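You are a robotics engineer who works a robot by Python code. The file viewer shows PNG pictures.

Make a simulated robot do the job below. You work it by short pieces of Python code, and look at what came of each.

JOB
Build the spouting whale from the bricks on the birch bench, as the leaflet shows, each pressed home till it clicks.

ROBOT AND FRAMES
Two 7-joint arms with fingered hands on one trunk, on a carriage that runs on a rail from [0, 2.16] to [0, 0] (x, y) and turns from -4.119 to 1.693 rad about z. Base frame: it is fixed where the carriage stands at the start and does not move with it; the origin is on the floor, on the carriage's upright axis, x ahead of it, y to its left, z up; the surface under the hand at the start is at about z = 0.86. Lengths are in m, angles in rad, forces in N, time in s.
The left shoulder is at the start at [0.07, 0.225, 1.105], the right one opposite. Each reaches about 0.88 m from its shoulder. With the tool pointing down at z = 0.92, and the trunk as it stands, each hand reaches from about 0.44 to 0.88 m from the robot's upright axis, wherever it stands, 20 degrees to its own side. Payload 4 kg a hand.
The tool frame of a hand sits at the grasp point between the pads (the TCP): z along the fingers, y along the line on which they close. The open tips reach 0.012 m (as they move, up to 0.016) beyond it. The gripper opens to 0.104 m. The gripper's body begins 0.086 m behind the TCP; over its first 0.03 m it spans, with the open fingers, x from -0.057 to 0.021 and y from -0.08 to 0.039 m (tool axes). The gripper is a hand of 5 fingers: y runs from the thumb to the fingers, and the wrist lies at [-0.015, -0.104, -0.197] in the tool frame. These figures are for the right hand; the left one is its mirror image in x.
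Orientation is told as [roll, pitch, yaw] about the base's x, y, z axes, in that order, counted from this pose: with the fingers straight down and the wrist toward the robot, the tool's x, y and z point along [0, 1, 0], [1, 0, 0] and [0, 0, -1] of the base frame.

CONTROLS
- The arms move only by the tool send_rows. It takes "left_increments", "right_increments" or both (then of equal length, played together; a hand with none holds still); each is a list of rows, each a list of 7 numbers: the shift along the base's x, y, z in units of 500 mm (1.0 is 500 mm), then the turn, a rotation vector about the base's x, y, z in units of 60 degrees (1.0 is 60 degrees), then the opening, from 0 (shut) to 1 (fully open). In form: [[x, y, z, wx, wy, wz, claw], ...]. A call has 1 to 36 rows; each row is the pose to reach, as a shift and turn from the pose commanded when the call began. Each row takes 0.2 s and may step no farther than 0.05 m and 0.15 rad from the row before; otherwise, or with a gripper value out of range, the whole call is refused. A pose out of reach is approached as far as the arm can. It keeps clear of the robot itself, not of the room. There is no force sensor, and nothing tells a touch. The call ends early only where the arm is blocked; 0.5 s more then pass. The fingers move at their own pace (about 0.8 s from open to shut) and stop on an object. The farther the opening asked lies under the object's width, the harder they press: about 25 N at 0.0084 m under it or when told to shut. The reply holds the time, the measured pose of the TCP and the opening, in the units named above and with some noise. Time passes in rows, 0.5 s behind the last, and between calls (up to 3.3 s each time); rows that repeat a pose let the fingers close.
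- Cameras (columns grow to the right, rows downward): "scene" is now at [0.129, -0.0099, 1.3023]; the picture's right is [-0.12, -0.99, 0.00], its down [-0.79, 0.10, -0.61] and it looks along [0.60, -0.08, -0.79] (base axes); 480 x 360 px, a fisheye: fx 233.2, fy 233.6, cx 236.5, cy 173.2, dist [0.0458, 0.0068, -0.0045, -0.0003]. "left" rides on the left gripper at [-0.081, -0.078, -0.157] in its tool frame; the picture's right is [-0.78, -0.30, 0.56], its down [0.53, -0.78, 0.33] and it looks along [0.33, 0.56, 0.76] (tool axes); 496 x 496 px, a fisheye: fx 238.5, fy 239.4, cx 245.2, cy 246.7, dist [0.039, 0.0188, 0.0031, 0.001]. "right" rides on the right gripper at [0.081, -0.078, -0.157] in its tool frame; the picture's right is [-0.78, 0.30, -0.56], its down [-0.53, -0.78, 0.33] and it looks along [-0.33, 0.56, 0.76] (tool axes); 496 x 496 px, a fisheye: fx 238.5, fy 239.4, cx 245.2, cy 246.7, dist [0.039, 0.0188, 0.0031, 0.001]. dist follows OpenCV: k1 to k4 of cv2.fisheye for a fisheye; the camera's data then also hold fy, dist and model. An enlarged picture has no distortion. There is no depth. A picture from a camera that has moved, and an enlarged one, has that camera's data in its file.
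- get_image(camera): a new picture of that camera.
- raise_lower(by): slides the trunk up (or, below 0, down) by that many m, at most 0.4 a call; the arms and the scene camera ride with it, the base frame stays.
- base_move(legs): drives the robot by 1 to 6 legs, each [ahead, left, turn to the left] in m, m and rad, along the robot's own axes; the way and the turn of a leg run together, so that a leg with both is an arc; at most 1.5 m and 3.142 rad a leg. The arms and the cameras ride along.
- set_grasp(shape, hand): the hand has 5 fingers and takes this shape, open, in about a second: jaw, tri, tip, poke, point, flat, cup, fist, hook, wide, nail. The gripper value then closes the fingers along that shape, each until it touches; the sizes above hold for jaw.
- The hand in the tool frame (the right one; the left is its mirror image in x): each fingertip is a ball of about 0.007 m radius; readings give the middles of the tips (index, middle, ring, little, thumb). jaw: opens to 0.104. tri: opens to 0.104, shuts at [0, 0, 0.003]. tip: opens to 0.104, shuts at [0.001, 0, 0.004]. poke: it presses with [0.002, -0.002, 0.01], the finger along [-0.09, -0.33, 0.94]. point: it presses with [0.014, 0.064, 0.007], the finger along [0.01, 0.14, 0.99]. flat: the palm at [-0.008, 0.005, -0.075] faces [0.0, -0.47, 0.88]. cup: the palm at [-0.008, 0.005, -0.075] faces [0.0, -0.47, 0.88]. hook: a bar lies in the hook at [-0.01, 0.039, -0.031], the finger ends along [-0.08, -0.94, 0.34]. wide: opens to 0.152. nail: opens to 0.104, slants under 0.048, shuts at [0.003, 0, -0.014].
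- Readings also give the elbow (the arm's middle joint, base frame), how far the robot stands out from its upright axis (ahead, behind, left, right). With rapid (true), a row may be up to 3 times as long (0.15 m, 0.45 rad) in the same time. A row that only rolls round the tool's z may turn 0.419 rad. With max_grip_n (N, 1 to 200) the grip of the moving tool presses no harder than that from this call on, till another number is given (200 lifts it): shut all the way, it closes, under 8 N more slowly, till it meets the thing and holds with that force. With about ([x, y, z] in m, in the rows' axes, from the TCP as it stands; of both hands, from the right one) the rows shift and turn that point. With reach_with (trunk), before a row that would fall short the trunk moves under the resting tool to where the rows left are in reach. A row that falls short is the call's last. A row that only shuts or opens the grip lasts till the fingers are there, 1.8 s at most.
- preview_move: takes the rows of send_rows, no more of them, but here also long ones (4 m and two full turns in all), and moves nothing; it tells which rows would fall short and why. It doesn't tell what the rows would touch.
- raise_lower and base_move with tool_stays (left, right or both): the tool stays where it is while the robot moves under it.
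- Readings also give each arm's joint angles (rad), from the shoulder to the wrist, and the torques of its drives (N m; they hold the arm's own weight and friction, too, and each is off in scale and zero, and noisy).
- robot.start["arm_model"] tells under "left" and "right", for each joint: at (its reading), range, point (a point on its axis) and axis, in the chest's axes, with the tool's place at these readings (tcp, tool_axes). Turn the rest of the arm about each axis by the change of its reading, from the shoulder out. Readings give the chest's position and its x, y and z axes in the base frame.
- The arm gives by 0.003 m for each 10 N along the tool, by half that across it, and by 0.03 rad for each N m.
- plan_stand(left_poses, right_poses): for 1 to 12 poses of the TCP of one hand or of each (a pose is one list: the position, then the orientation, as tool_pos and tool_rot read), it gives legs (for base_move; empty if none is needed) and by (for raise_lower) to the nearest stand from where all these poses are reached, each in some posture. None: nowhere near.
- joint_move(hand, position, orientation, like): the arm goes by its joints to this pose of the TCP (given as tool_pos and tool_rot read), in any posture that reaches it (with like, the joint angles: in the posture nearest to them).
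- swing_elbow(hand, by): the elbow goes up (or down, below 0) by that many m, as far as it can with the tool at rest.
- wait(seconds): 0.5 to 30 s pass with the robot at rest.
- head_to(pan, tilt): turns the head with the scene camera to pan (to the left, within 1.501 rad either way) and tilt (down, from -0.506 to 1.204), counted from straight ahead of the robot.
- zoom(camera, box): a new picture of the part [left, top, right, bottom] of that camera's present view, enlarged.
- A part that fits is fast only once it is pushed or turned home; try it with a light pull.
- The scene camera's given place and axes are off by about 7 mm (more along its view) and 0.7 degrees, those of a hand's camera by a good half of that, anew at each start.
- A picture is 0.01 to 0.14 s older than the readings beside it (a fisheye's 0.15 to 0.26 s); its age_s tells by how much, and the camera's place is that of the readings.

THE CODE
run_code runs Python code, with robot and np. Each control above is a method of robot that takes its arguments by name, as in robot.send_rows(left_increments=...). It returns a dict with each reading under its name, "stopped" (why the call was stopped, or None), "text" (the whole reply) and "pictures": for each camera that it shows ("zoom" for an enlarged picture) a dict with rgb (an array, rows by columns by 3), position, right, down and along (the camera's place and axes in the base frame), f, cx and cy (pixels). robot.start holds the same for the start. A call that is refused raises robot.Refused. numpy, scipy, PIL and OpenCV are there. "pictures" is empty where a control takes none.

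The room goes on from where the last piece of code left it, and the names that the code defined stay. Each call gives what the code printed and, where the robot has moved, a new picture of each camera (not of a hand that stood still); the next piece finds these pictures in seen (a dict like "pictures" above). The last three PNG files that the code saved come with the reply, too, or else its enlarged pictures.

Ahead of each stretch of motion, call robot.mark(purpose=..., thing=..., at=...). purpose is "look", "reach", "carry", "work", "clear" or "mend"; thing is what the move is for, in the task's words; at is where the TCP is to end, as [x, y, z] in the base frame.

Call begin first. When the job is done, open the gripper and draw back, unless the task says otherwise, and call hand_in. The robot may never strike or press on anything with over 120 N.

Request:
begin()

```text
The code runs in /workdir/runs/start0.
time_s: 0.0
left_tool_pos: [0.5553, 0.0972, 1.175]
left_tool_rot: [0.0, -0.001, -0.001]
left_gripper_width: 0.1037
left_shape: jaw
left_fingertips: [[-0.0063, 0.0579, 0.0036], [0.0108, 0.0589, 0.0044], [0.0288, 0.0597, -0.0003], [0.043, 0.0572, -0.0191], [0.0007, -0.0592, 0.0019]]
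left_joint angles: [1.714, 0.403, -0.902, 1.642, 1.096, -2.011, 0.974]
left_joint torques: [15.71, -2.32, 6.12, -0.88, -0.58, 0.29, -0.03]
left_elbow: [0.3829, 0.3435, 1.1602]
right_tool_pos: [0.429, -0.312, 1.1727]
right_tool_rot: [0.0, 0.002, -0.001]
right_gripper_width: 0.1036
right_shape: jaw
right_fingertips: [[0.0062, 0.0579, 0.003], [-0.0108, 0.0595, 0.0037], [-0.0278, 0.058, 0.0003], [-0.0427, 0.0563, -0.0193], [-0.0001, -0.0591, 0.0016]]
right_joint angles: [1.644, 1.103, -0.675, 2.035, -1.639, 2.011, -2.337]
right_joint torques: [11.5, -0.73, 4.29, -1.46, -0.62, -0.61, 0.09]
right_elbow: [0.2332, -0.5232, 1.1354]
trunk travel left (down, up): [-0.6, 0.34]
robot x, y, heading: [0.0014, -0.0023, -0.0]
stands out: [0.631, 0.228, 2.38, 0.602]
chest position: [-0.0005, -0.0005, 1.1053]
chest axes: [[1.0, 0.0, 0.0], [0.0, 1.0, 0.0], [0.0, 0.0, 1.0]]
head pan, tilt: [-0.126, 0.916]
at 0 s; pictures: scene, right, left
```

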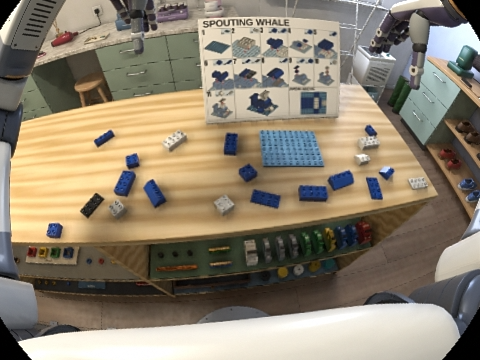

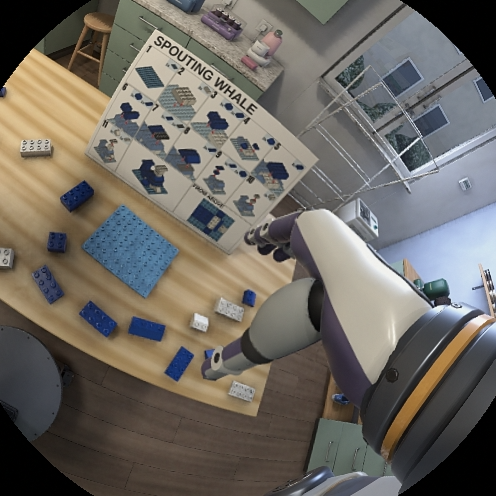

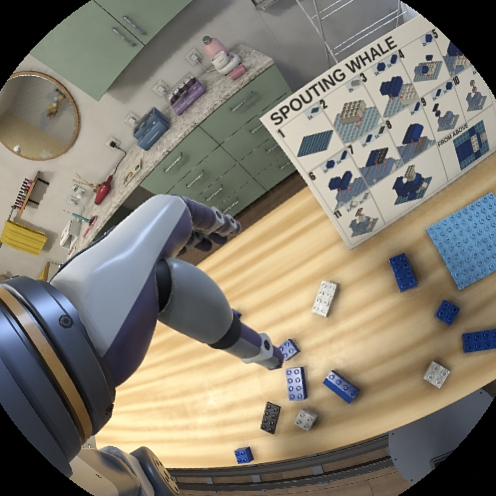

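```python
from PIL import Image
import cv2, json
print(robot.start.keys())
print(robot.start['arm_model'])
def save(r, name, key='zoom'):
    p=r['pictures'][key]
    Image.fromarray(p['rgb']).save(name)
    return p
r=robot.zoom(camera='scene', box=[195,10,345,130])
p=save(r,'z1.png'); print({k:(v if k!='rgb' else v.shape) for k,v in p.items()})
print(r['text'])
```

```text
dict_keys(['stopped', 'text', 'time_s', 'left_tool_pos', 'left_tool_rot', 'left_gripper_width', 'left_shape', 'left_fingertips', 'left_joint angles', 'left_joint torques', 'left_elbow', 'right_tool_pos', 'right_tool_rot', 'right_gripper_width', 'right_shape', 'right_fingertips', 'right_joint angles', 'right_joint torques', 'right_elbow', 'trunk travel left (down, up)', 'robot x, y, heading', 'stands out', 'chest position', 'chest axes', 'head pan, tilt', 'pictures', 'arm_model'])
{'left': {'at': [1.71426, 0.40247, -0.90286, 1.64148, 1.09572, -2.0101, 0.97302], 'range': [[-1.15192, 2.96706], [-0.40143, 2.56563], [-2.56563, 2.56563], [0.03491, 2.51327], [-2.86234, 2.86234], [-2.00713, 2.00713], [-3.00197, 3.00197]], 'point': [[0.07, 0.155, 0.0], [0.07, 0.225, 0.0], [0.1629, 0.2649, 0.0134], [0.3839, 0.3437, 0.0579], [0.4178, 0.2739, 0.1276], [0.4507, 0.1111, 0.2682], [0.4838, 0.1111, 0.2243]], 'axis': [[0.0, -1.0, 0.0], [-0.143, 0.0, 0.9897], [-0.9106, -0.3918, -0.1316], [0.3524, -0.5699, -0.7423], [-0.1509, 0.7482, -0.6461], [-0.6601, -0.5627, -0.4975], [-0.6018, -0.0001, 0.7986]], 'slides': [False, False, False, False, False, False, False], 'tcp': [0.5551, 0.0961, 0.0709], 'tool_axes': [[0.0, 1.0, 0.0001], [1.0, 0.0, 0.0], [0.0, 0.0001, -1.0]]}, 'right': {'at': [1.6434, 1.1027, -0.67562, 2.0347, -1.63817, 2.00992, -2.33769], 'range': [[-1.15192, 2.96706], [-0.40143, 2.56563], [-2.56563, 2.56563], [0.03491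, 2.51327], [-2.86234, 2.86234], [-2.00713, 2.00713], [-3.00197, 3.00197]], 'point': [[0.07, -0.155, 0.0], [0.07, -0.225, 0.0], [0.1159, -0.316, 0.0033], [0.233, -0.5228, 0.0275], [0.2707, -0.4695, 0.1089], [0.3241, -0.3277, 0.2651], [0.3572, -0.3277, 0.2211]], 'axis': [[0.0, -1.0, 0.0], [0.0726, 0.0, -0.9974], [0.4501, -0.8924, 0.0328], [-0.7399, -0.3521, 0.5731], [0.2457, 0.6517, 0.7176], [-0.575, 0.694, -0.4334], [0.6019, 0.0, -0.7986]], 'slides': [False, False, False, False, False, False, False], 'tcp': [0.4286, -0.3127, 0.0678], 'tool_axes': [[0.0001, 1.0, 0.0], [1.0, -0.0001, 0.0001], [0.0001, 0.0, -1.0]]}}
{'position': array([ 0.129 , -0.0099,  1.3023]), 'right': array([-0.1249, -0.9922,  0.    ]), 'down': array([-0.7874,  0.0991, -0.6084]), 'along': array([ 0.6036, -0.076 , -0.7936]), 'f': 602.9, 'cx': 126.2, 'cy': 561.9, 'age_s': 0.234, 'rgb': (480, 480, 3)}
2.59 times; it has an f, cx and cy of its own
at 0 s; pictures: z1.png
```

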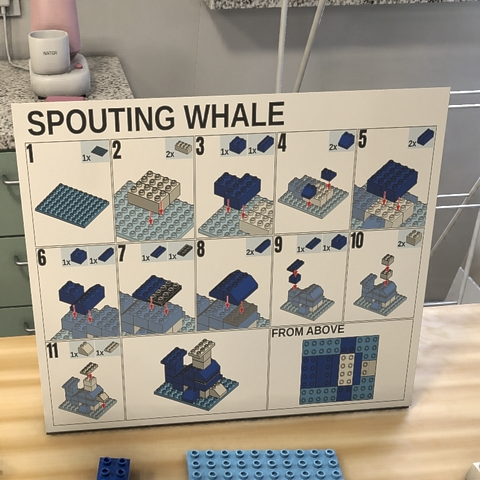

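```python
def zs(cam, box, name, up=2):
    r=robot.zoom(camera=cam, box=box)
    p=r['pictures']['zoom']
    im=Image.fromarray(p['rgb'])
    if up!=1: im=im.resize((int(im.width*up),int(im.height*up)),Image.LANCZOS)
    im.save(name); print(r['text'])
    return p
a=zs('scene',[198,22,258,82],'a.png')
b=zs('scene',[245,22,305,82],'b.png')
c=zs('scene',[285,22,345,82],'c.png')
```

```text
6.14 times; it has an f, cx and cy of its own
5.88 times; it has an f, cx and cy of its own
5.41 times; it has an f, cx and cy of its own
at 0 s; pictures: a.png, b.png, c.png
```

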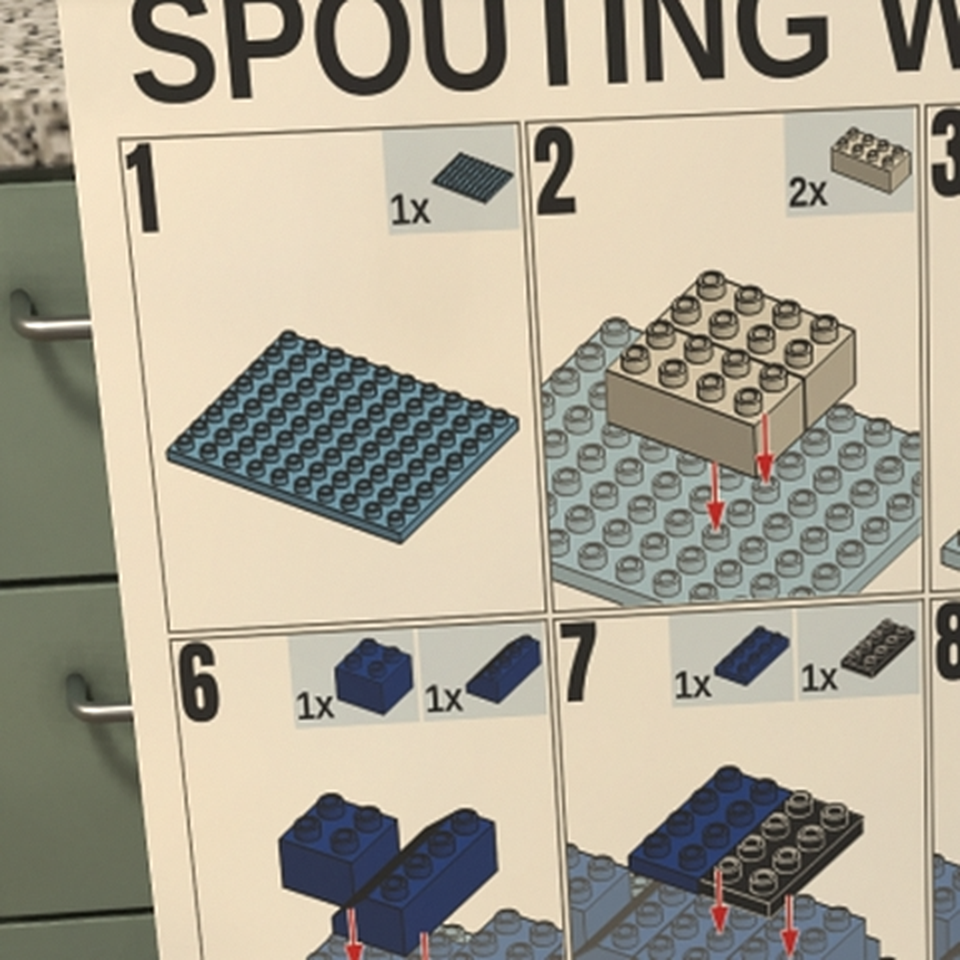

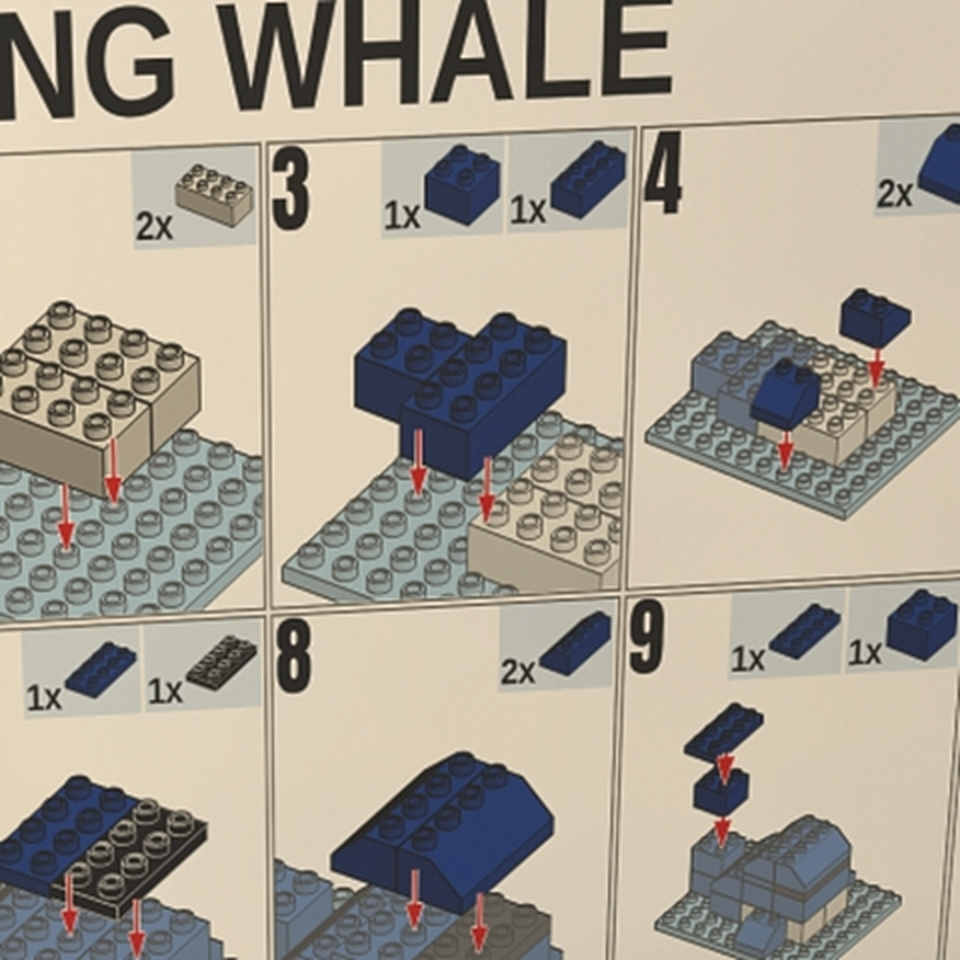

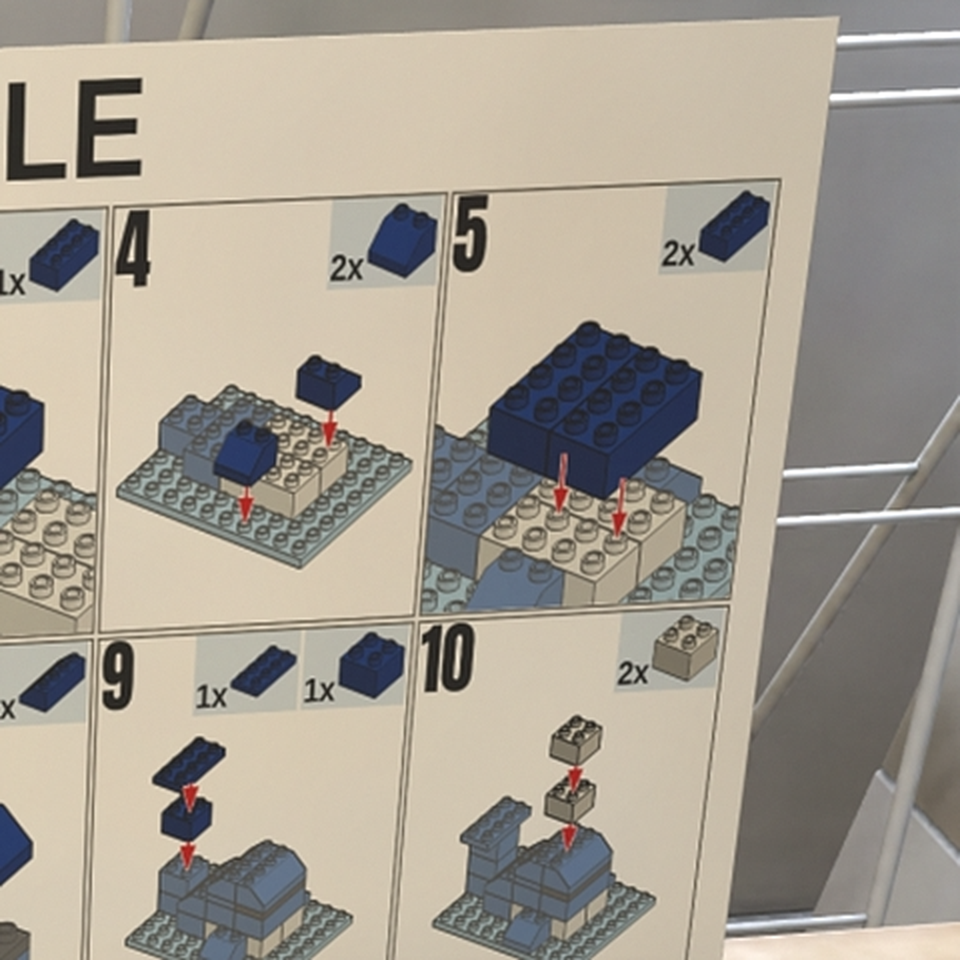

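```python
a=zs('scene',[200,62,262,124],'a.png')
b=zs('scene',[240,62,302,124],'b.png')
c=zs('scene',[282,62,344,124],'c.png')
```

```text
6.86 times; it has an f, cx and cy of its own
6.66 times; it has an f, cx and cy of its own
6.23 times; it has an f, cx and cy of its own
at 0 s; pictures: a.png, b.png, c.png
```

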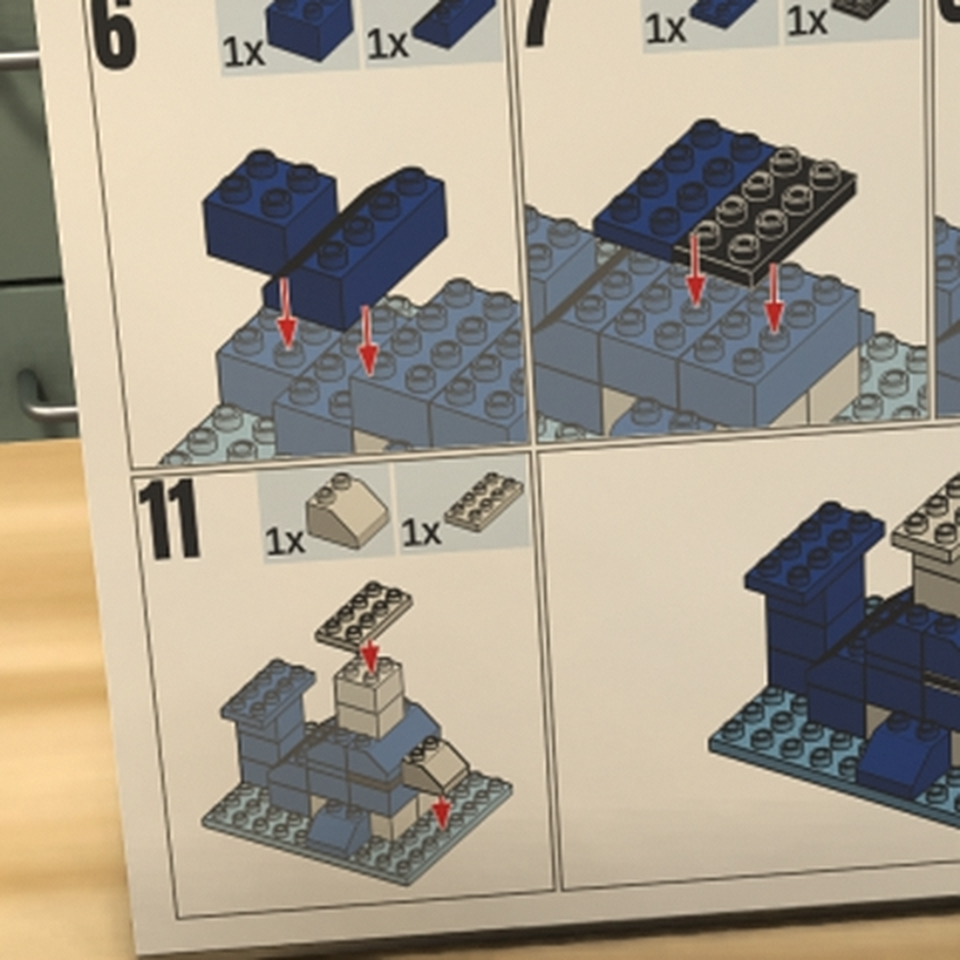

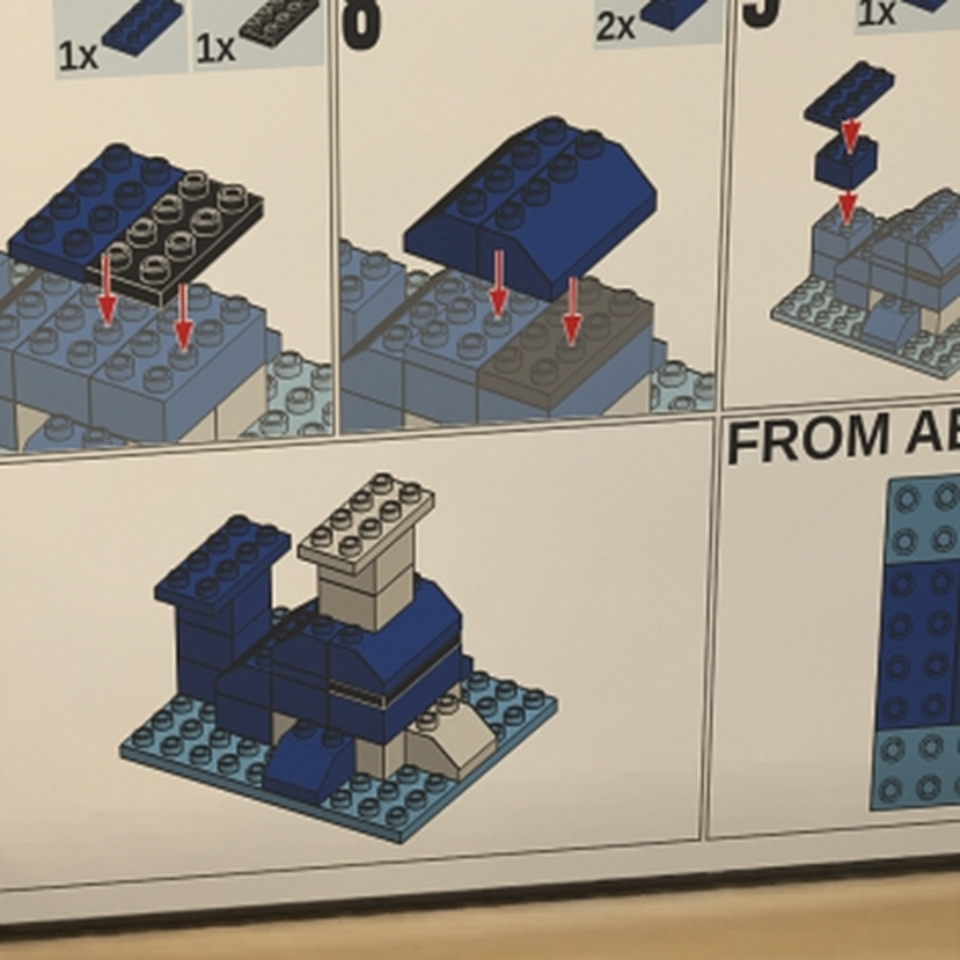

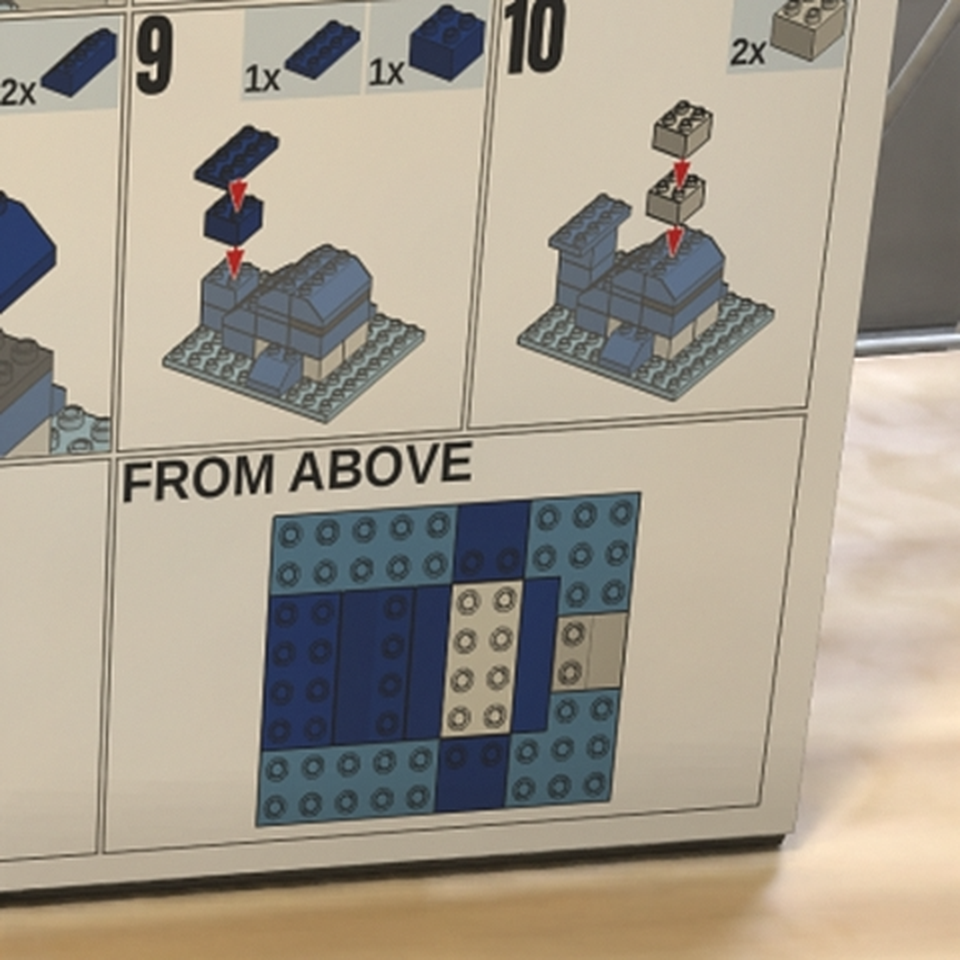

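```python
a=zs('scene',[40,115,200,255],'a.png')
b=zs('scene',[200,110,340,230],'b.png')
c=zs('scene',[320,105,440,220],'c.png')
```

```text
2.15 times; it has an f, cx and cy of its own
3.20 times; it has an f, cx and cy of its own
2.60 times; it has an f, cx and cy of its own
at 0 s; pictures: a.png, b.png, c.png
```

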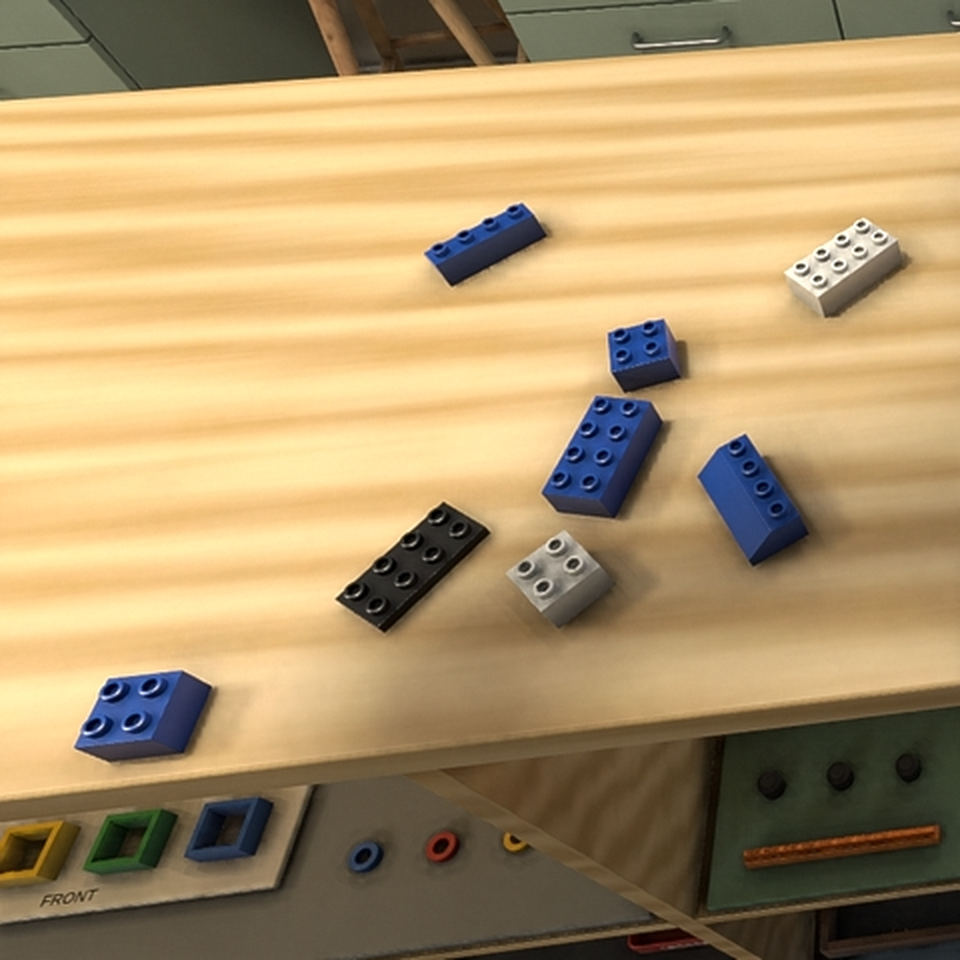

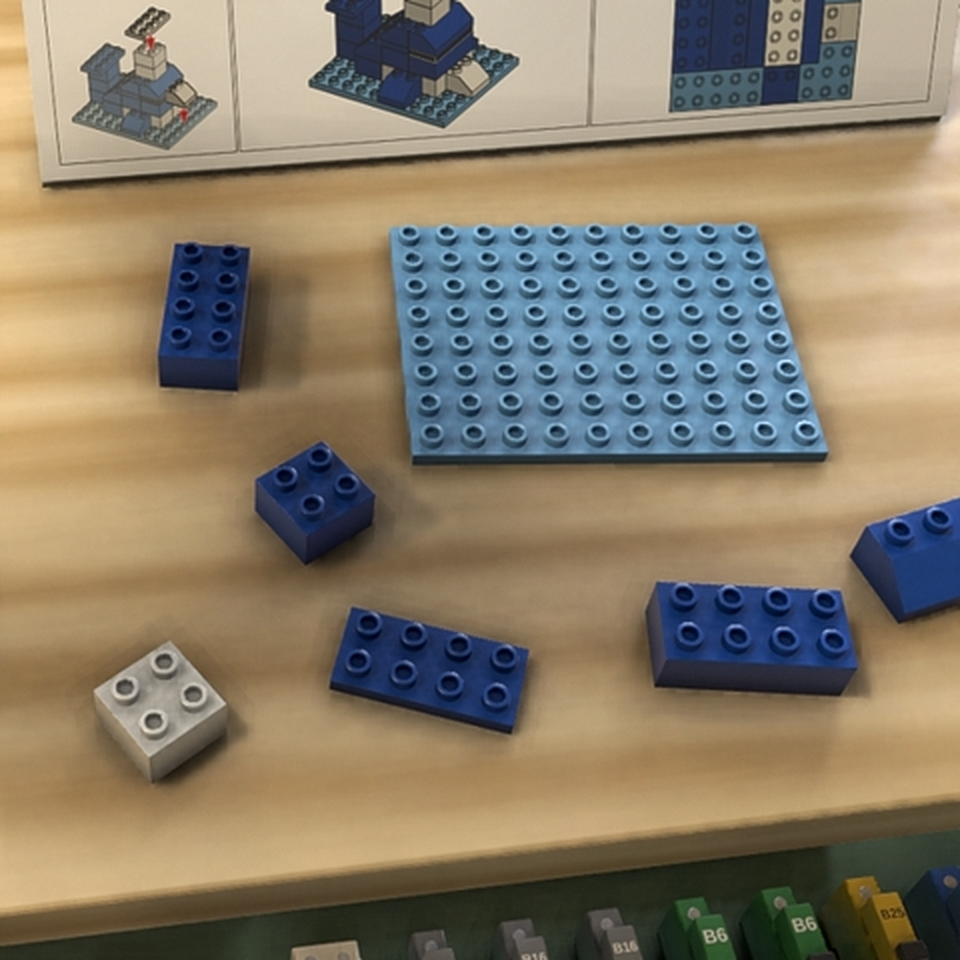

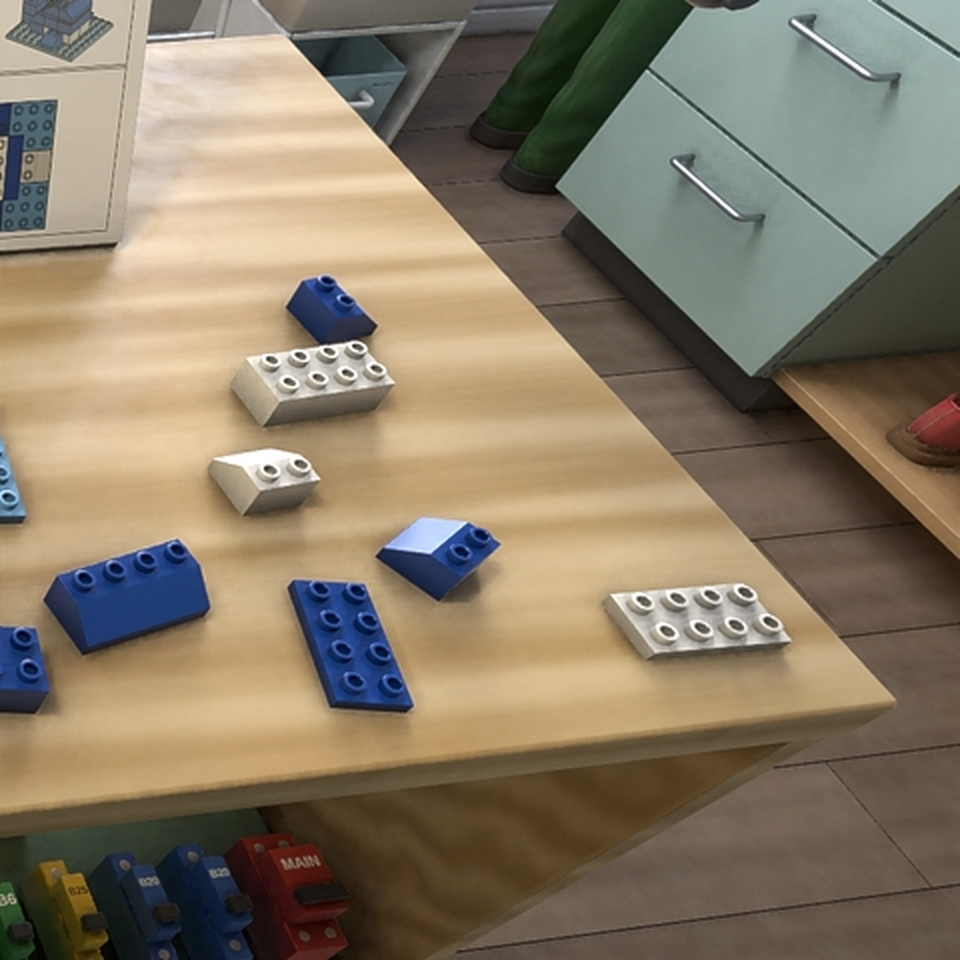

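```python
import os, pickle, time
from scipy.spatial.transform import Rotation as Rot
from scipy.optimize import least_squares
from scipy import ndimage as ndi
np.set_printoptions(precision=4, suppress=True, linewidth=160)
for k,p in robot.start['pictures'].items():
    print(k,{a:(v if a!='rgb' else v.shape) for a,v in p.items()})
def camR(p):
    M=np.array([p['right'],p['down'],p['along']],float).T
    u,s,vt=np.linalg.svd(M); return u@vt
def proj(p,X):
    X=np.atleast_2d(X); c=(X-p['position'])@camR(p)
    if 'dist' in p and p.get('dist') is not None:
        r=np.hypot(c[:,0],c[:,1]); th=np.arctan2(r,c[:,2]); k=p['dist']
        td=th*(1+k[0]*th**2+k[1]*th**4+k[2]*th**6+k[3]*th**8)
        s=td/np.maximum(r,1e-12)
        return np.c_[p['f']*c[:,0]*s+p['cx'],p.get('fy',p['f'])*c[:,1]*s+p['cy']]
    return np.c_[p['f']*c[:,0]/c[:,2]+p['cx'],p['f']*c[:,1]/c[:,2]+p['cy']]
def ray(p,uv):
    uv=np.atleast_2d(np.array(uv,float))
    if 'dist' in p and p.get('dist') is not None:
        x=(uv[:,0]-p['cx'])/p['f']; y=(uv[:,1]-p['cy'])/p.get('fy',p['f']); td=np.hypot(x,y); th=td.copy(); k=p['dist']
        for i in range(20): th=td/(1+k[0]*th**2+k[1]*th**4+k[2]*th**6+k[3]*th**8)
        s=np.sin(th)/np.maximum(td,1e-12); d=np.c_[x*s,y*s,np.cos(th)]
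    else:
        d=np.c_[(uv[:,0]-p['cx'])/p['f'],(uv[:,1]-p['cy'])/p['f'],np.ones(len(uv))]
        d/=np.linalg.norm(d,axis=1)[:,None]
    return d@camR(p).T
def onz(p,uv,z):
    d=ray(p,uv); t=(z-p['position'][2])/d[:,2]; return p['position']+d*t[:,None]
cs=np.array([(409,233),(744,230),(806,430),(433,434)])/2
P=onz(b,cs,0.871); print(P, np.linalg.norm(P[1]-P[0])/9,np.linalg.norm(P[2]-P[1])/7)
z_s=zs('scene',[252,110,332,190],'a.png')
z_r=zs('right',[76,197,184,305],'b.png')
z_l=zs('left',[400,190,496,296],'c.png')
for p in (z_s,z_r,z_l): print({a:(v if a!='rgb' else v.shape) for a,v in p.items()})
```

```text
scene {'position': array([ 0.129 , -0.0099,  1.3023]), 'right': array([-0.1249, -0.9922,  0.    ]), 'down': array([-0.7874,  0.0991, -0.6084]), 'along': array([ 0.6036, -0.076 , -0.7936]), 'f': 233.2, 'cx': 236.5, 'cy': 173.2, 'fy': 233.6, 'dist': array([ 0.0458,  0.0068, -0.0045, -0.0003]), 'model': 'fisheye', 'age_s': 0.234, 'rgb': (360, 480, 3)}
right {'position': array([ 0.3521, -0.2315,  1.3301]), 'right': array([ 0.2959, -0.7762,  0.5567]), 'down': array([-0.7773, -0.5345, -0.3321]), 'along': array([ 0.5553, -0.3344, -0.7615]), 'f': 238.5, 'cx': 245.2, 'cy': 246.7, 'fy': 239.4, 'dist': array([0.039 , 0.0188, 0.0031, 0.001 ]), 'model': 'fisheye', 'age_s': 0.172, 'rgb': (496, 496, 3)}
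left {'position': array([0.4776, 0.0149, 1.3336]), 'right': array([-0.2968, -0.7765, -0.5558]), 'down': array([-0.7769,  0.5348, -0.3324]), 'along': array([ 0.5553,  0.3332, -0.7619]), 'f': 238.5, 'cx': 245.2, 'cy': 246.7, 'fy': 239.4, 'dist': array([0.039 , 0.0188, 0.0031, 0.001 ]), 'model': 'fisheye', 'age_s': 0.238, 'rgb': (496, 496, 3)}
[[ 0.5904 -0.1399  0.871 ]
 [ 0.5745 -0.2807  0.871 ]
 [ 0.4646 -0.2676  0.871 ]
 [ 0.4803 -0.1274  0.871 ]] 0.01575005649072569 0.01580718987355859
5.52 times; it has an f, cx and cy of its own
3.55 times; it has an f, cx and cy of its own
2.53 times; it has an f, cx and cy of its own
{'position': array([ 0.129 , -0.0099,  1.3023]), 'right': array([-0.1249, -0.9922,  0.    ]), 'down': array([-0.7874,  0.0991, -0.6084]), 'along': array([ 0.6036, -0.076 , -0.7936]), 'f': 1286.3, 'cx': -86.2, 'cy': 378.0, 'age_s': 0.234, 'rgb': (480, 480, 3)}
{'position': array([ 0.3521, -0.2315,  1.3301]), 'right': array([ 0.2959, -0.7762,  0.5567]), 'down': array([-0.7773, -0.5345, -0.3321]), 'along': array([ 0.5553, -0.3344, -0.7615]), 'f': 847.0, 'cx': 717.6, 'cy': 229.0, 'age_s': 0.172, 'rgb': (496, 496, 3)}
{'position': array([0.4776, 0.0149, 1.3336]), 'right': array([-0.2968, -0.7765, -0.5558]), 'down': array([-0.7769,  0.5348, -0.3324]), 'along': array([ 0.5553,  0.3332, -0.7619]), 'f': 602.5, 'cx': -445.9, 'cy': 262.1, 'age_s': 0.238, 'rgb': (496, 496, 3)}
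at 0 s; pictures: a.png, b.png, c.png
```

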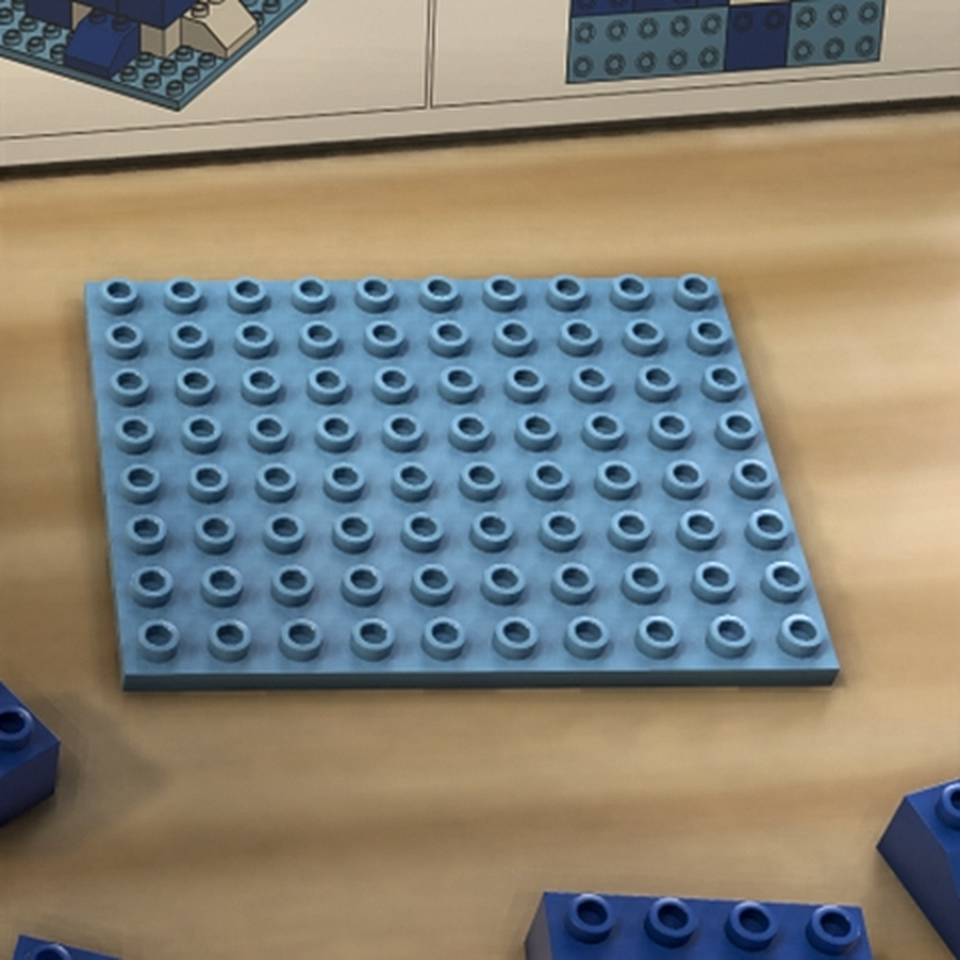

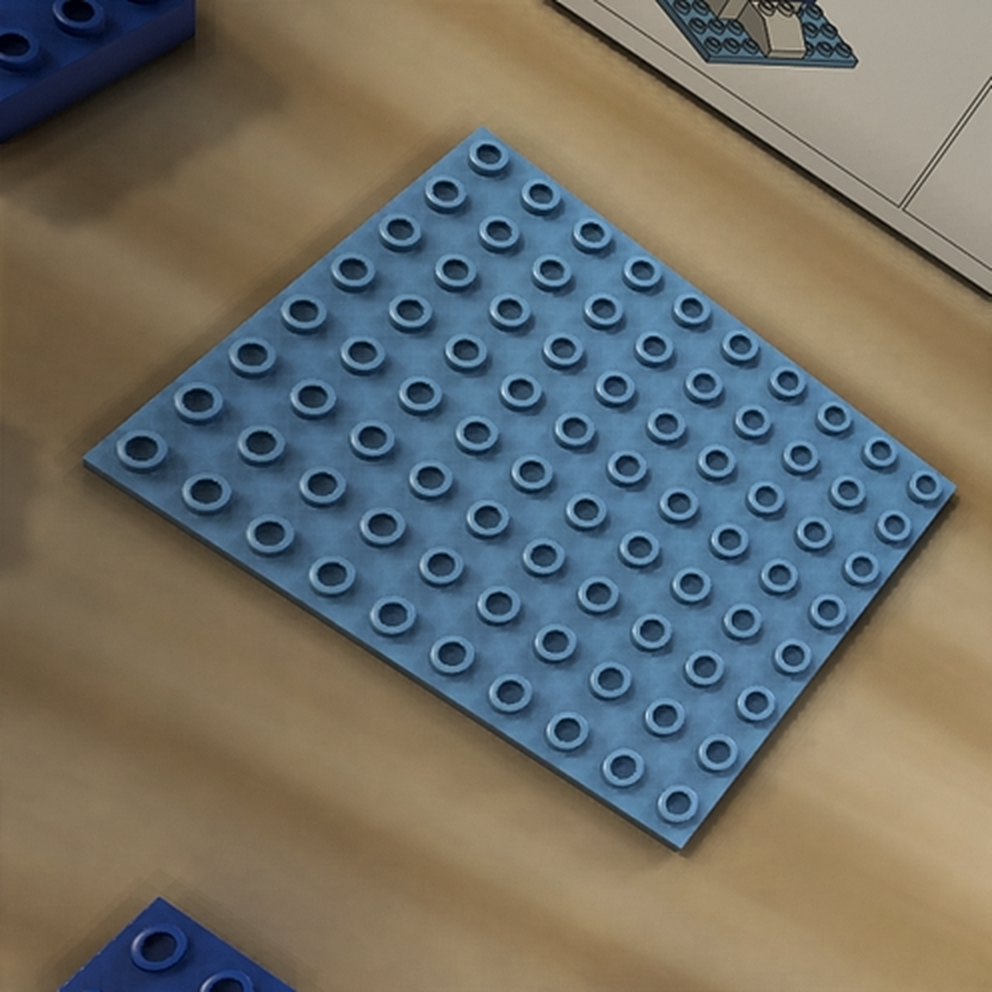

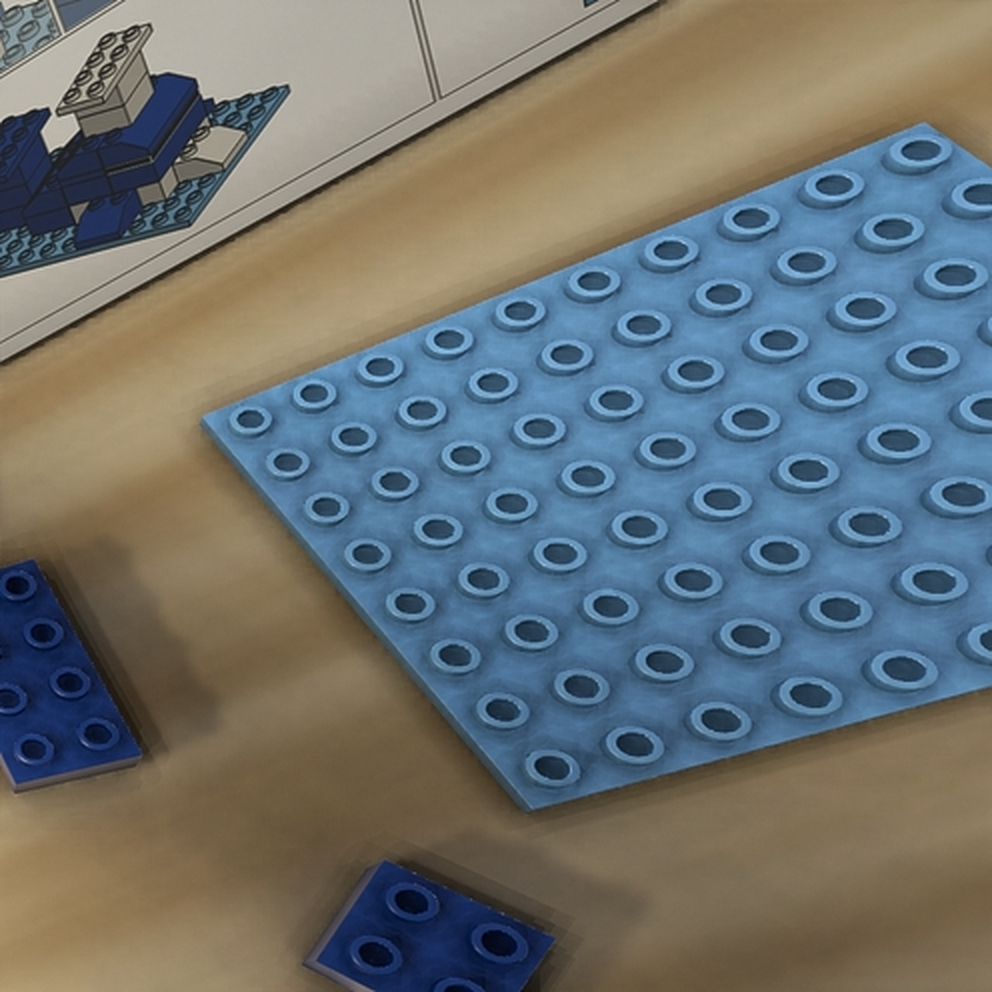

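```python
lib=r'''
import numpy as np, cv2
from PIL import Image, ImageDraw
from scipy.spatial.transform import Rotation as Rot
from scipy.optimize import least_squares
from scipy import ndimage as ndi
G=dict(p=0.016,hb=0.0192,hp=0.0064,hs=0.0042,ro=0.0047,ri=0.003,gap=0.0001,lip=0.0035,hbase=0.0064)
def Rz(a): return Rot.from_rotvec([0,0,a]).as_matrix()
def Tm(R=None,t=(0,0,0)):
    T=np.eye(4)
    if R is not None: T[:3,:3]=R
    T[:3,3]=t; return T
def Txy(x,y,z,a): return Tm(Rz(a),(x,y,z))
def T6(v): return Tm(Rot.from_rotvec(v[3:6]).as_matrix(),v[:3])
def ap(T,X): return np.atleast_2d(X)@T[:3,:3].T+T[:3,3]
def yawof(T): return np.arctan2(T[1,0],T[0,0])
# kinds: (nx,ny,type) ; slope: studs on the +y row, slope falls to -y
def geom(kind,g=None):
    g=g or G
    nx,ny,ty=kind; p=g['p']
    h={'b':g['hb'],'s':g['hb'],'p':g['hp'],'base':g['hbase']}[ty]
    a=nx*p/2-g['gap']; b=ny*p/2-g['gap']
    if ty=='s': prof=[(-b,0),(b,0),(b,h),(0,h),(-b,g['lip'])]
    else: prof=[(-b,0),(b,0),(b,h),(-b,h)]
    st=[((i-(nx-1)/2)*p,(j-(ny-1)/2)*p,h) for i in range(nx) for j in range(ny) if not(ty=='s' and j==0)]
    return a,b,h,np.array(prof),np.array(st)
def planes(kind,g=None):
    a,b,h,prof,st=geom(kind,g); pl=[(1,0,0,a),(-1,0,0,a)]
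    for i in range(len(prof)):
        d=prof[(i+1)%len(prof)]-prof[i]; n=np.array([d[1],-d[0]]); n/=np.linalg.norm(n)
        pl.append((0,n[0],n[1],n@prof[i]))
    return np.array(pl)
def samples(kind,g=None,nc=12,bottom=True):
    # points, tangents, polarity dirs (0 if none), class (0 box,1 inner,2 outer,3 bottom), group id
    g=g or G
    a,b,h,prof,st=geom(kind,g); a0,b0,h0,prof0,_=geom(kind,dict(G,p=0.016,hb=.0192,hp=.0064,hbase=.0064,lip=.0035,gap=0))
    P=[];Tg=[];N=[];C=[];I=[];gi=0
    def seg(A,B,L0):
        nonlocal gi
        n=max(2,int(L0/0.0025)); A=np.array(A);B=np.array(B); d=(B-A)/np.linalg.norm(B-A)
        c=3 if max(A[2],B[2])<1e-6 else 0
        if c==3 and not bottom: return
        for s in (np.arange(n)+.75)/(n+.5):
            P.append(A+(B-A)*s);Tg.append(d);N.append((0,0,0));C.append(c);I.append(gi)
        gi+=1
    m=len(prof)
    for i in range(m):
        seg((-a,*prof[i]),(a,*prof[i]),2*a0)
        for sx in (-a,a): seg((sx,*prof[i]),(sx,*prof[(i+1)%m]),np.linalg.norm(prof0[i]-prof0[(i+1)%m]))
    for s in st:
        for k in range(nc):
            t=2*np.pi*k/nc; r=np.array([np.cos(t),np.sin(t),0]); tg=(-r[1],r[0],0)
            P.append(s+r*g['ri']+[0,0,g['hs']]);Tg.append(tg);N.append(r);C.append(1);I.append(gi)
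            P.append(s+r*g['ro']+[0,0,g['hs']]);Tg.append(tg);N.append(-r);C.append(2);I.append(gi)
        gi+=1
    return np.array(P),np.array(Tg,float),np.array(N,float),np.array(C),np.array(I)
def blocked(Xw,cam,kind,T,shrink=0.0002,studs=True):
    Ti=np.linalg.inv(T); X=ap(Ti,Xw); c=ap(Ti,cam)[0]; d=c-X
    pl=planes(kind); num=(pl[:,3]-shrink)[None]-X@pl[:,:3].T; den=d@pl[:,:3].T
    with np.errstate(all='ignore'):
        t=num/den
    lo=np.where(den<0,t,-np.inf).max(1); hi=np.where(den>0,t,np.inf).min(1)
    out=(np.maximum(lo,0)<np.minimum(hi,1))
    if studs:
        a,b,h,prof,st=geom(kind)
        for zz in (h+0.0004,h+G['hs']*.5,h+G['hs']-0.0003):
            with np.errstate(all='ignore'): tt=(zz-X[:,2])/d[:,2]
            Q=X[:,:2]+d[:,:2]*tt[:,None]
            dd=np.linalg.norm(Q[:,None]-st[None,:,:2],axis=2).min(1)
            out|=(tt>0)&(tt<1)&(dd<G['ro']+0.0003)
    return out
def camT(p):
    M=np.array([p['right'],p['down'],p['along']],float).T
    u,s,vt=np.linalg.svd(M); return Tm(u@vt,p['position'])
def projc(p,c):
    if p.get('dist') is not None:
        r=np.hypot(c[:,0],c[:,1]); th=np.arctan2(r,c[:,2]); k=p['dist']
        td=th*(1+k[0]*th**2+k[1]*th**4+k[2]*th**6+k[3]*th**8); s=td/np.maximum(r,1e-12)
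        return np.c_[p['f']*c[:,0]*s+p['cx'],p.get('fy',p['f'])*c[:,1]*s+p['cy']]
    return np.c_[p['f']*c[:,0]/c[:,2]+p['cx'],p['f']*c[:,1]/c[:,2]+p['cy']]
def pj(p,Tc,X): return projc(p,ap(np.linalg.inv(Tc),X))
def prep(p):
    if '_im' not in p:
        im=np.sqrt(p['rgb'].astype(np.float32)/255.)*255
        p['_im']=cv2.GaussianBlur(im,(0,0),0.7)
    return p['_im']
def samp(im,U):
    U=U.astype(np.float32)
    return cv2.remap(im,U[...,0],U[...,1],cv2.INTER_LINEAR,borderMode=cv2.BORDER_REPLICATE)
PO=0.0  # pixel offset
def visible(p,Tc,kind,T,occ=(),spheres=(),**kw):
    P,Tg,N,C,I=samples(kind,**kw); Xw=ap(T,P); cam=Tc[:3,3]
    ok=~blocked(Xw,cam,kind,T)
    for k2,T2 in occ: ok&=~blocked(Xw,cam,k2,T2,shrink=0.0)
    for c,r in spheres:
        d=cam-Xw; L=np.linalg.norm(d,axis=1); d=d/L[:,None]; t=np.clip(((c-Xw)*d).sum(1),0,L)
        ok&=np.linalg.norm(Xw+d*t[:,None]-c,axis=1)>r
    uv=pj(p,Tc,Xw); H,W=p['rgb'].shape[:2]
    ok&=(uv[:,0]>4)&(uv[:,0]<W-5)&(uv[:,1]>4)&(uv[:,1]<H-5)&(ap(np.linalg.inv(Tc),Xw)[:,2]>0.01)
    t2=pj(p,Tc,Xw+Tg@T[:3,:3].T*1e-4)-uv; t2/=np.linalg.norm(t2,axis=1)[:,None]+1e-12
    n=np.c_[-t2[:,1],t2[:,0]]
    n2=pj(p,Tc,Xw+N@T[:3,:3].T*1e-4)-uv; sg=np.sign((n*n2).sum(1)); n=n*np.where(sg<0,-1,1)[:,None]
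    idx=np.where(ok)[0]
    return idx,P[idx],uv[idx],n[idx],C[idx]
def pxmm(p,Tc,T):
    X=T[:3,3]; c=ap(np.linalg.inv(Tc),X)
    d=c[0]/np.linalg.norm(c); e=np.cross(d,[0,1,0]); e/=np.linalg.norm(e); e2=np.cross(d,e)
    u=projc(p,c); return np.sqrt(np.linalg.norm(projc(p,c+e*.001)-u)*np.linalg.norm(projc(p,c+e2*.001)-u))
def edges(p,Tc,kind,T,rng_mm=1.5,thr=2.5,**kw):
    idx,P,uv,n,C=visible(p,Tc,kind,T,**kw)
    if len(idx)==0: return None
    im=prep(p); rng=max(2.,rng_mm*pxmm(p,Tc,T)); s=np.arange(-np.ceil(rng)-1.5,np.ceil(rng)+1.6,.5)
    tg=np.c_[n[:,1],-n[:,0]]
    V=sum(samp(im,uv[:,None]+n[:,None]*s[None,:,None]+tg[:,None]*o) for o in (-1,0,1))/3
    D=V[:,2:]-V[:,:-2]; s=s[1:-1]
    M=np.linalg.norm(D,axis=2)/np.sqrt(3)
    pol=(C==1)|(C==2); M[pol]=np.maximum(D[pol].mean(2),0)
    pk=np.zeros_like(M,bool); pk[:,1:-1]=(M[:,1:-1]>=M[:,2:])&(M[:,1:-1]>M[:,:-2])
    sc=np.where(pk,np.sqrt(M)*np.exp(-.5*(s/rng)**2*2)[None],0); j=np.clip(sc.argmax(1),1,len(s)-2); r=np.arange(len(j))
    a,b,c=M[r,j-1],M[r,j],M[r,j+1]; off=s[j]+.5*np.clip(.5*(a-c)/np.minimum(a-2*b+c,-1e-6),-1,1)
    ok=(sc[r,j]>0)&(b>thr)
    w=np.minimum(1,b/8.)*np.choose(C,[1,1,.6,.6])
    return dict(idx=idx[ok],P=P[ok],uv=(uv+n*off[:,None])[ok],n=n[ok],w=w[ok],C=C[ok],nvis=len(idx))
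def eres(p,Tc,T,e,P=None):
    return ((pj(p,Tc,ap(T,e['P'] if P is None else P))-e['uv'])*e['n']).sum(1)
def score(p,Tc,kind,T,vis):
    idx,P,uv,n,C=vis; im=prep(p); uv=pj(p,Tc,ap(T,P)); k=max(1,.35*pxmm(p,Tc,T))
    V=samp(im,np.stack([uv-n*k,uv+n*k],1)); D=V[:,1]-V[:,0]
    M=np.linalg.norm(D,axis=1)/np.sqrt(3); pol=(C==1)|(C==2); M[pol]=D[pol].mean(1)
    return np.mean(np.tanh(M/20))
def coarse(views,kind,T,r=0.004,st=0.0008,ya=(0,),**kw):
    best=(-9,T)
    for a in ya:
        Ta=T@Txy(0,0,0,a); vs=[visible(p,Tc,kind,Ta,**kw) for p,Tc in views]
        for dx in np.arange(-r,r+1e-9,st):
            for dy in np.arange(-r,r+1e-9,st):
                T2=Ta@Tm(None,(dx,dy,0)); s=sum(score(p,Tc,kind,T2,v) for (p,Tc),v in zip(views,vs) if len(v[0]))
                if s>best[0]: best=(s,T2)
    return best
def fit(views,kind,T,dof=(0,1,5),rngs=(1.5,1.,.7,.5),prior=None,verbose=False,**kw):
    dof=list(dof); T0=T
    for rg in rngs:
        es=[edges(p,Tc,kind,T,rg,**kw) for p,Tc in views]
        def mk(x):
            v=np.zeros(6); v[dof]=x; return T@T6(v)
        def f(x):
            T2=mk(x); r=[eres(p,Tc,T2,e)*e['w'] for (p,Tc),e in zip(views,es) if e is not None]
            r=np.concatenate(r); r=np.sign(r)*np.sqrt(0.5*np.log1p(r*r/.5))
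            if prior is not None:
                D=np.linalg.inv(T0)@T2; r=np.r_[r,np.r_[D[:3,3],Rot.from_matrix(D[:3,:3]).as_rotvec()]/prior]
            return r
        s=least_squares(f,np.zeros(len(dof)),x_scale=np.array([1e-3]*3+[2e-2]*3)[dof],max_nfev=30); T=mk(s.x)
    info=[(len(e['w']),e['nvis'],round(float(np.median(np.abs(eres(p,Tc,T,e)))),2)) if e is not None and len(e['w']) else None for (p,Tc),e in zip(views,es)]
    return T,info,es
def overlay(p,Tc,items,up=2,col=(255,0,0),occ=(),spheres=()):
    im=Image.fromarray(p['rgb']); im=im.resize((im.width*up,im.height*up),Image.BICUBIC); d=ImageDraw.Draw(im)
    for i,(kind,T) in enumerate(items):
        idx,P,uv,n,C=visible(p,Tc,kind,T,occ=[x for j,x in enumerate(items) if j!=i]+list(occ),spheres=spheres)
        for u in (uv+.5)*up-.5: d.ellipse([u[0]-1,u[1]-1,u[0]+1,u[1]+1],fill=col)
    return im
'''
open('lib.py','w').write(lib); exec(lib)
BASE=(10,8,'base')
def initT(p,uv,idx,z):
    P=onz(p,np.array(uv)/2,z)[:,:2]; L=np.array([((i-4.5)*.016,(j-3.5)*.016) for i,j in idx])
    A=L-L.mean(0);B=P-P.mean(0); a=np.arctan2((A[:,0]*B[:,1]-A[:,1]*B[:,0]).sum(),(A*B).sum())
    t=P.mean(0)-Rz(a)[:2,:2]@L.mean(0); print('scale',np.linalg.norm(B)/np.linalg.norm(A)); return Txy(*t,z-.0106,a)
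Ts=initT(z_s,[(119,290),(693,286),(801,631),(158,635)],[(0,7),(9,7),(9,0),(0,0)],.866)
Tr=initT(z_r,[(489,155),(926,486),(678,803),(141,449)],[(0,7),(9,7),(9,0),(0,0)],.866)
Tl=initT(z_l,[(250,419),(918,151),(552,767)],[(0,7),(9,7),(0,0)],.866)
out=[]
for p,T,nm in ((z_s,Ts,'a'),(z_r,Tr,'b'),(z_l,Tl,'c')):
    T,info,es=fit([(p,camT(p))],BASE,T,dof=range(6))
    print(T[:3,3],Rot.from_matrix(T[:3,:3]).as_euler('xyz',degrees=True),info)
    overlay(p,camT(p),[(BASE,T)]).save(nm+'.png'); out.append(T)
```

```text
scale 0.9949542611093664
scale 1.0046639147318919
scale 1.0203622518406255
[ 0.535  -0.2073  0.853 ] [  0.2631  -0.0418 -96.635 ] [(2221, 2241, 0.32)]
[ 0.5296 -0.2074  0.8574] [ -0.1481   0.1859 -96.5851] [(2219, 2219, 0.17)]
[ 0.5381 -0.2135  0.8647] [  0.2966  -0.1811 -96.8448] [(1727, 1727, 0.21)]
at 0 s; pictures: a.png, b.png, c.png
```

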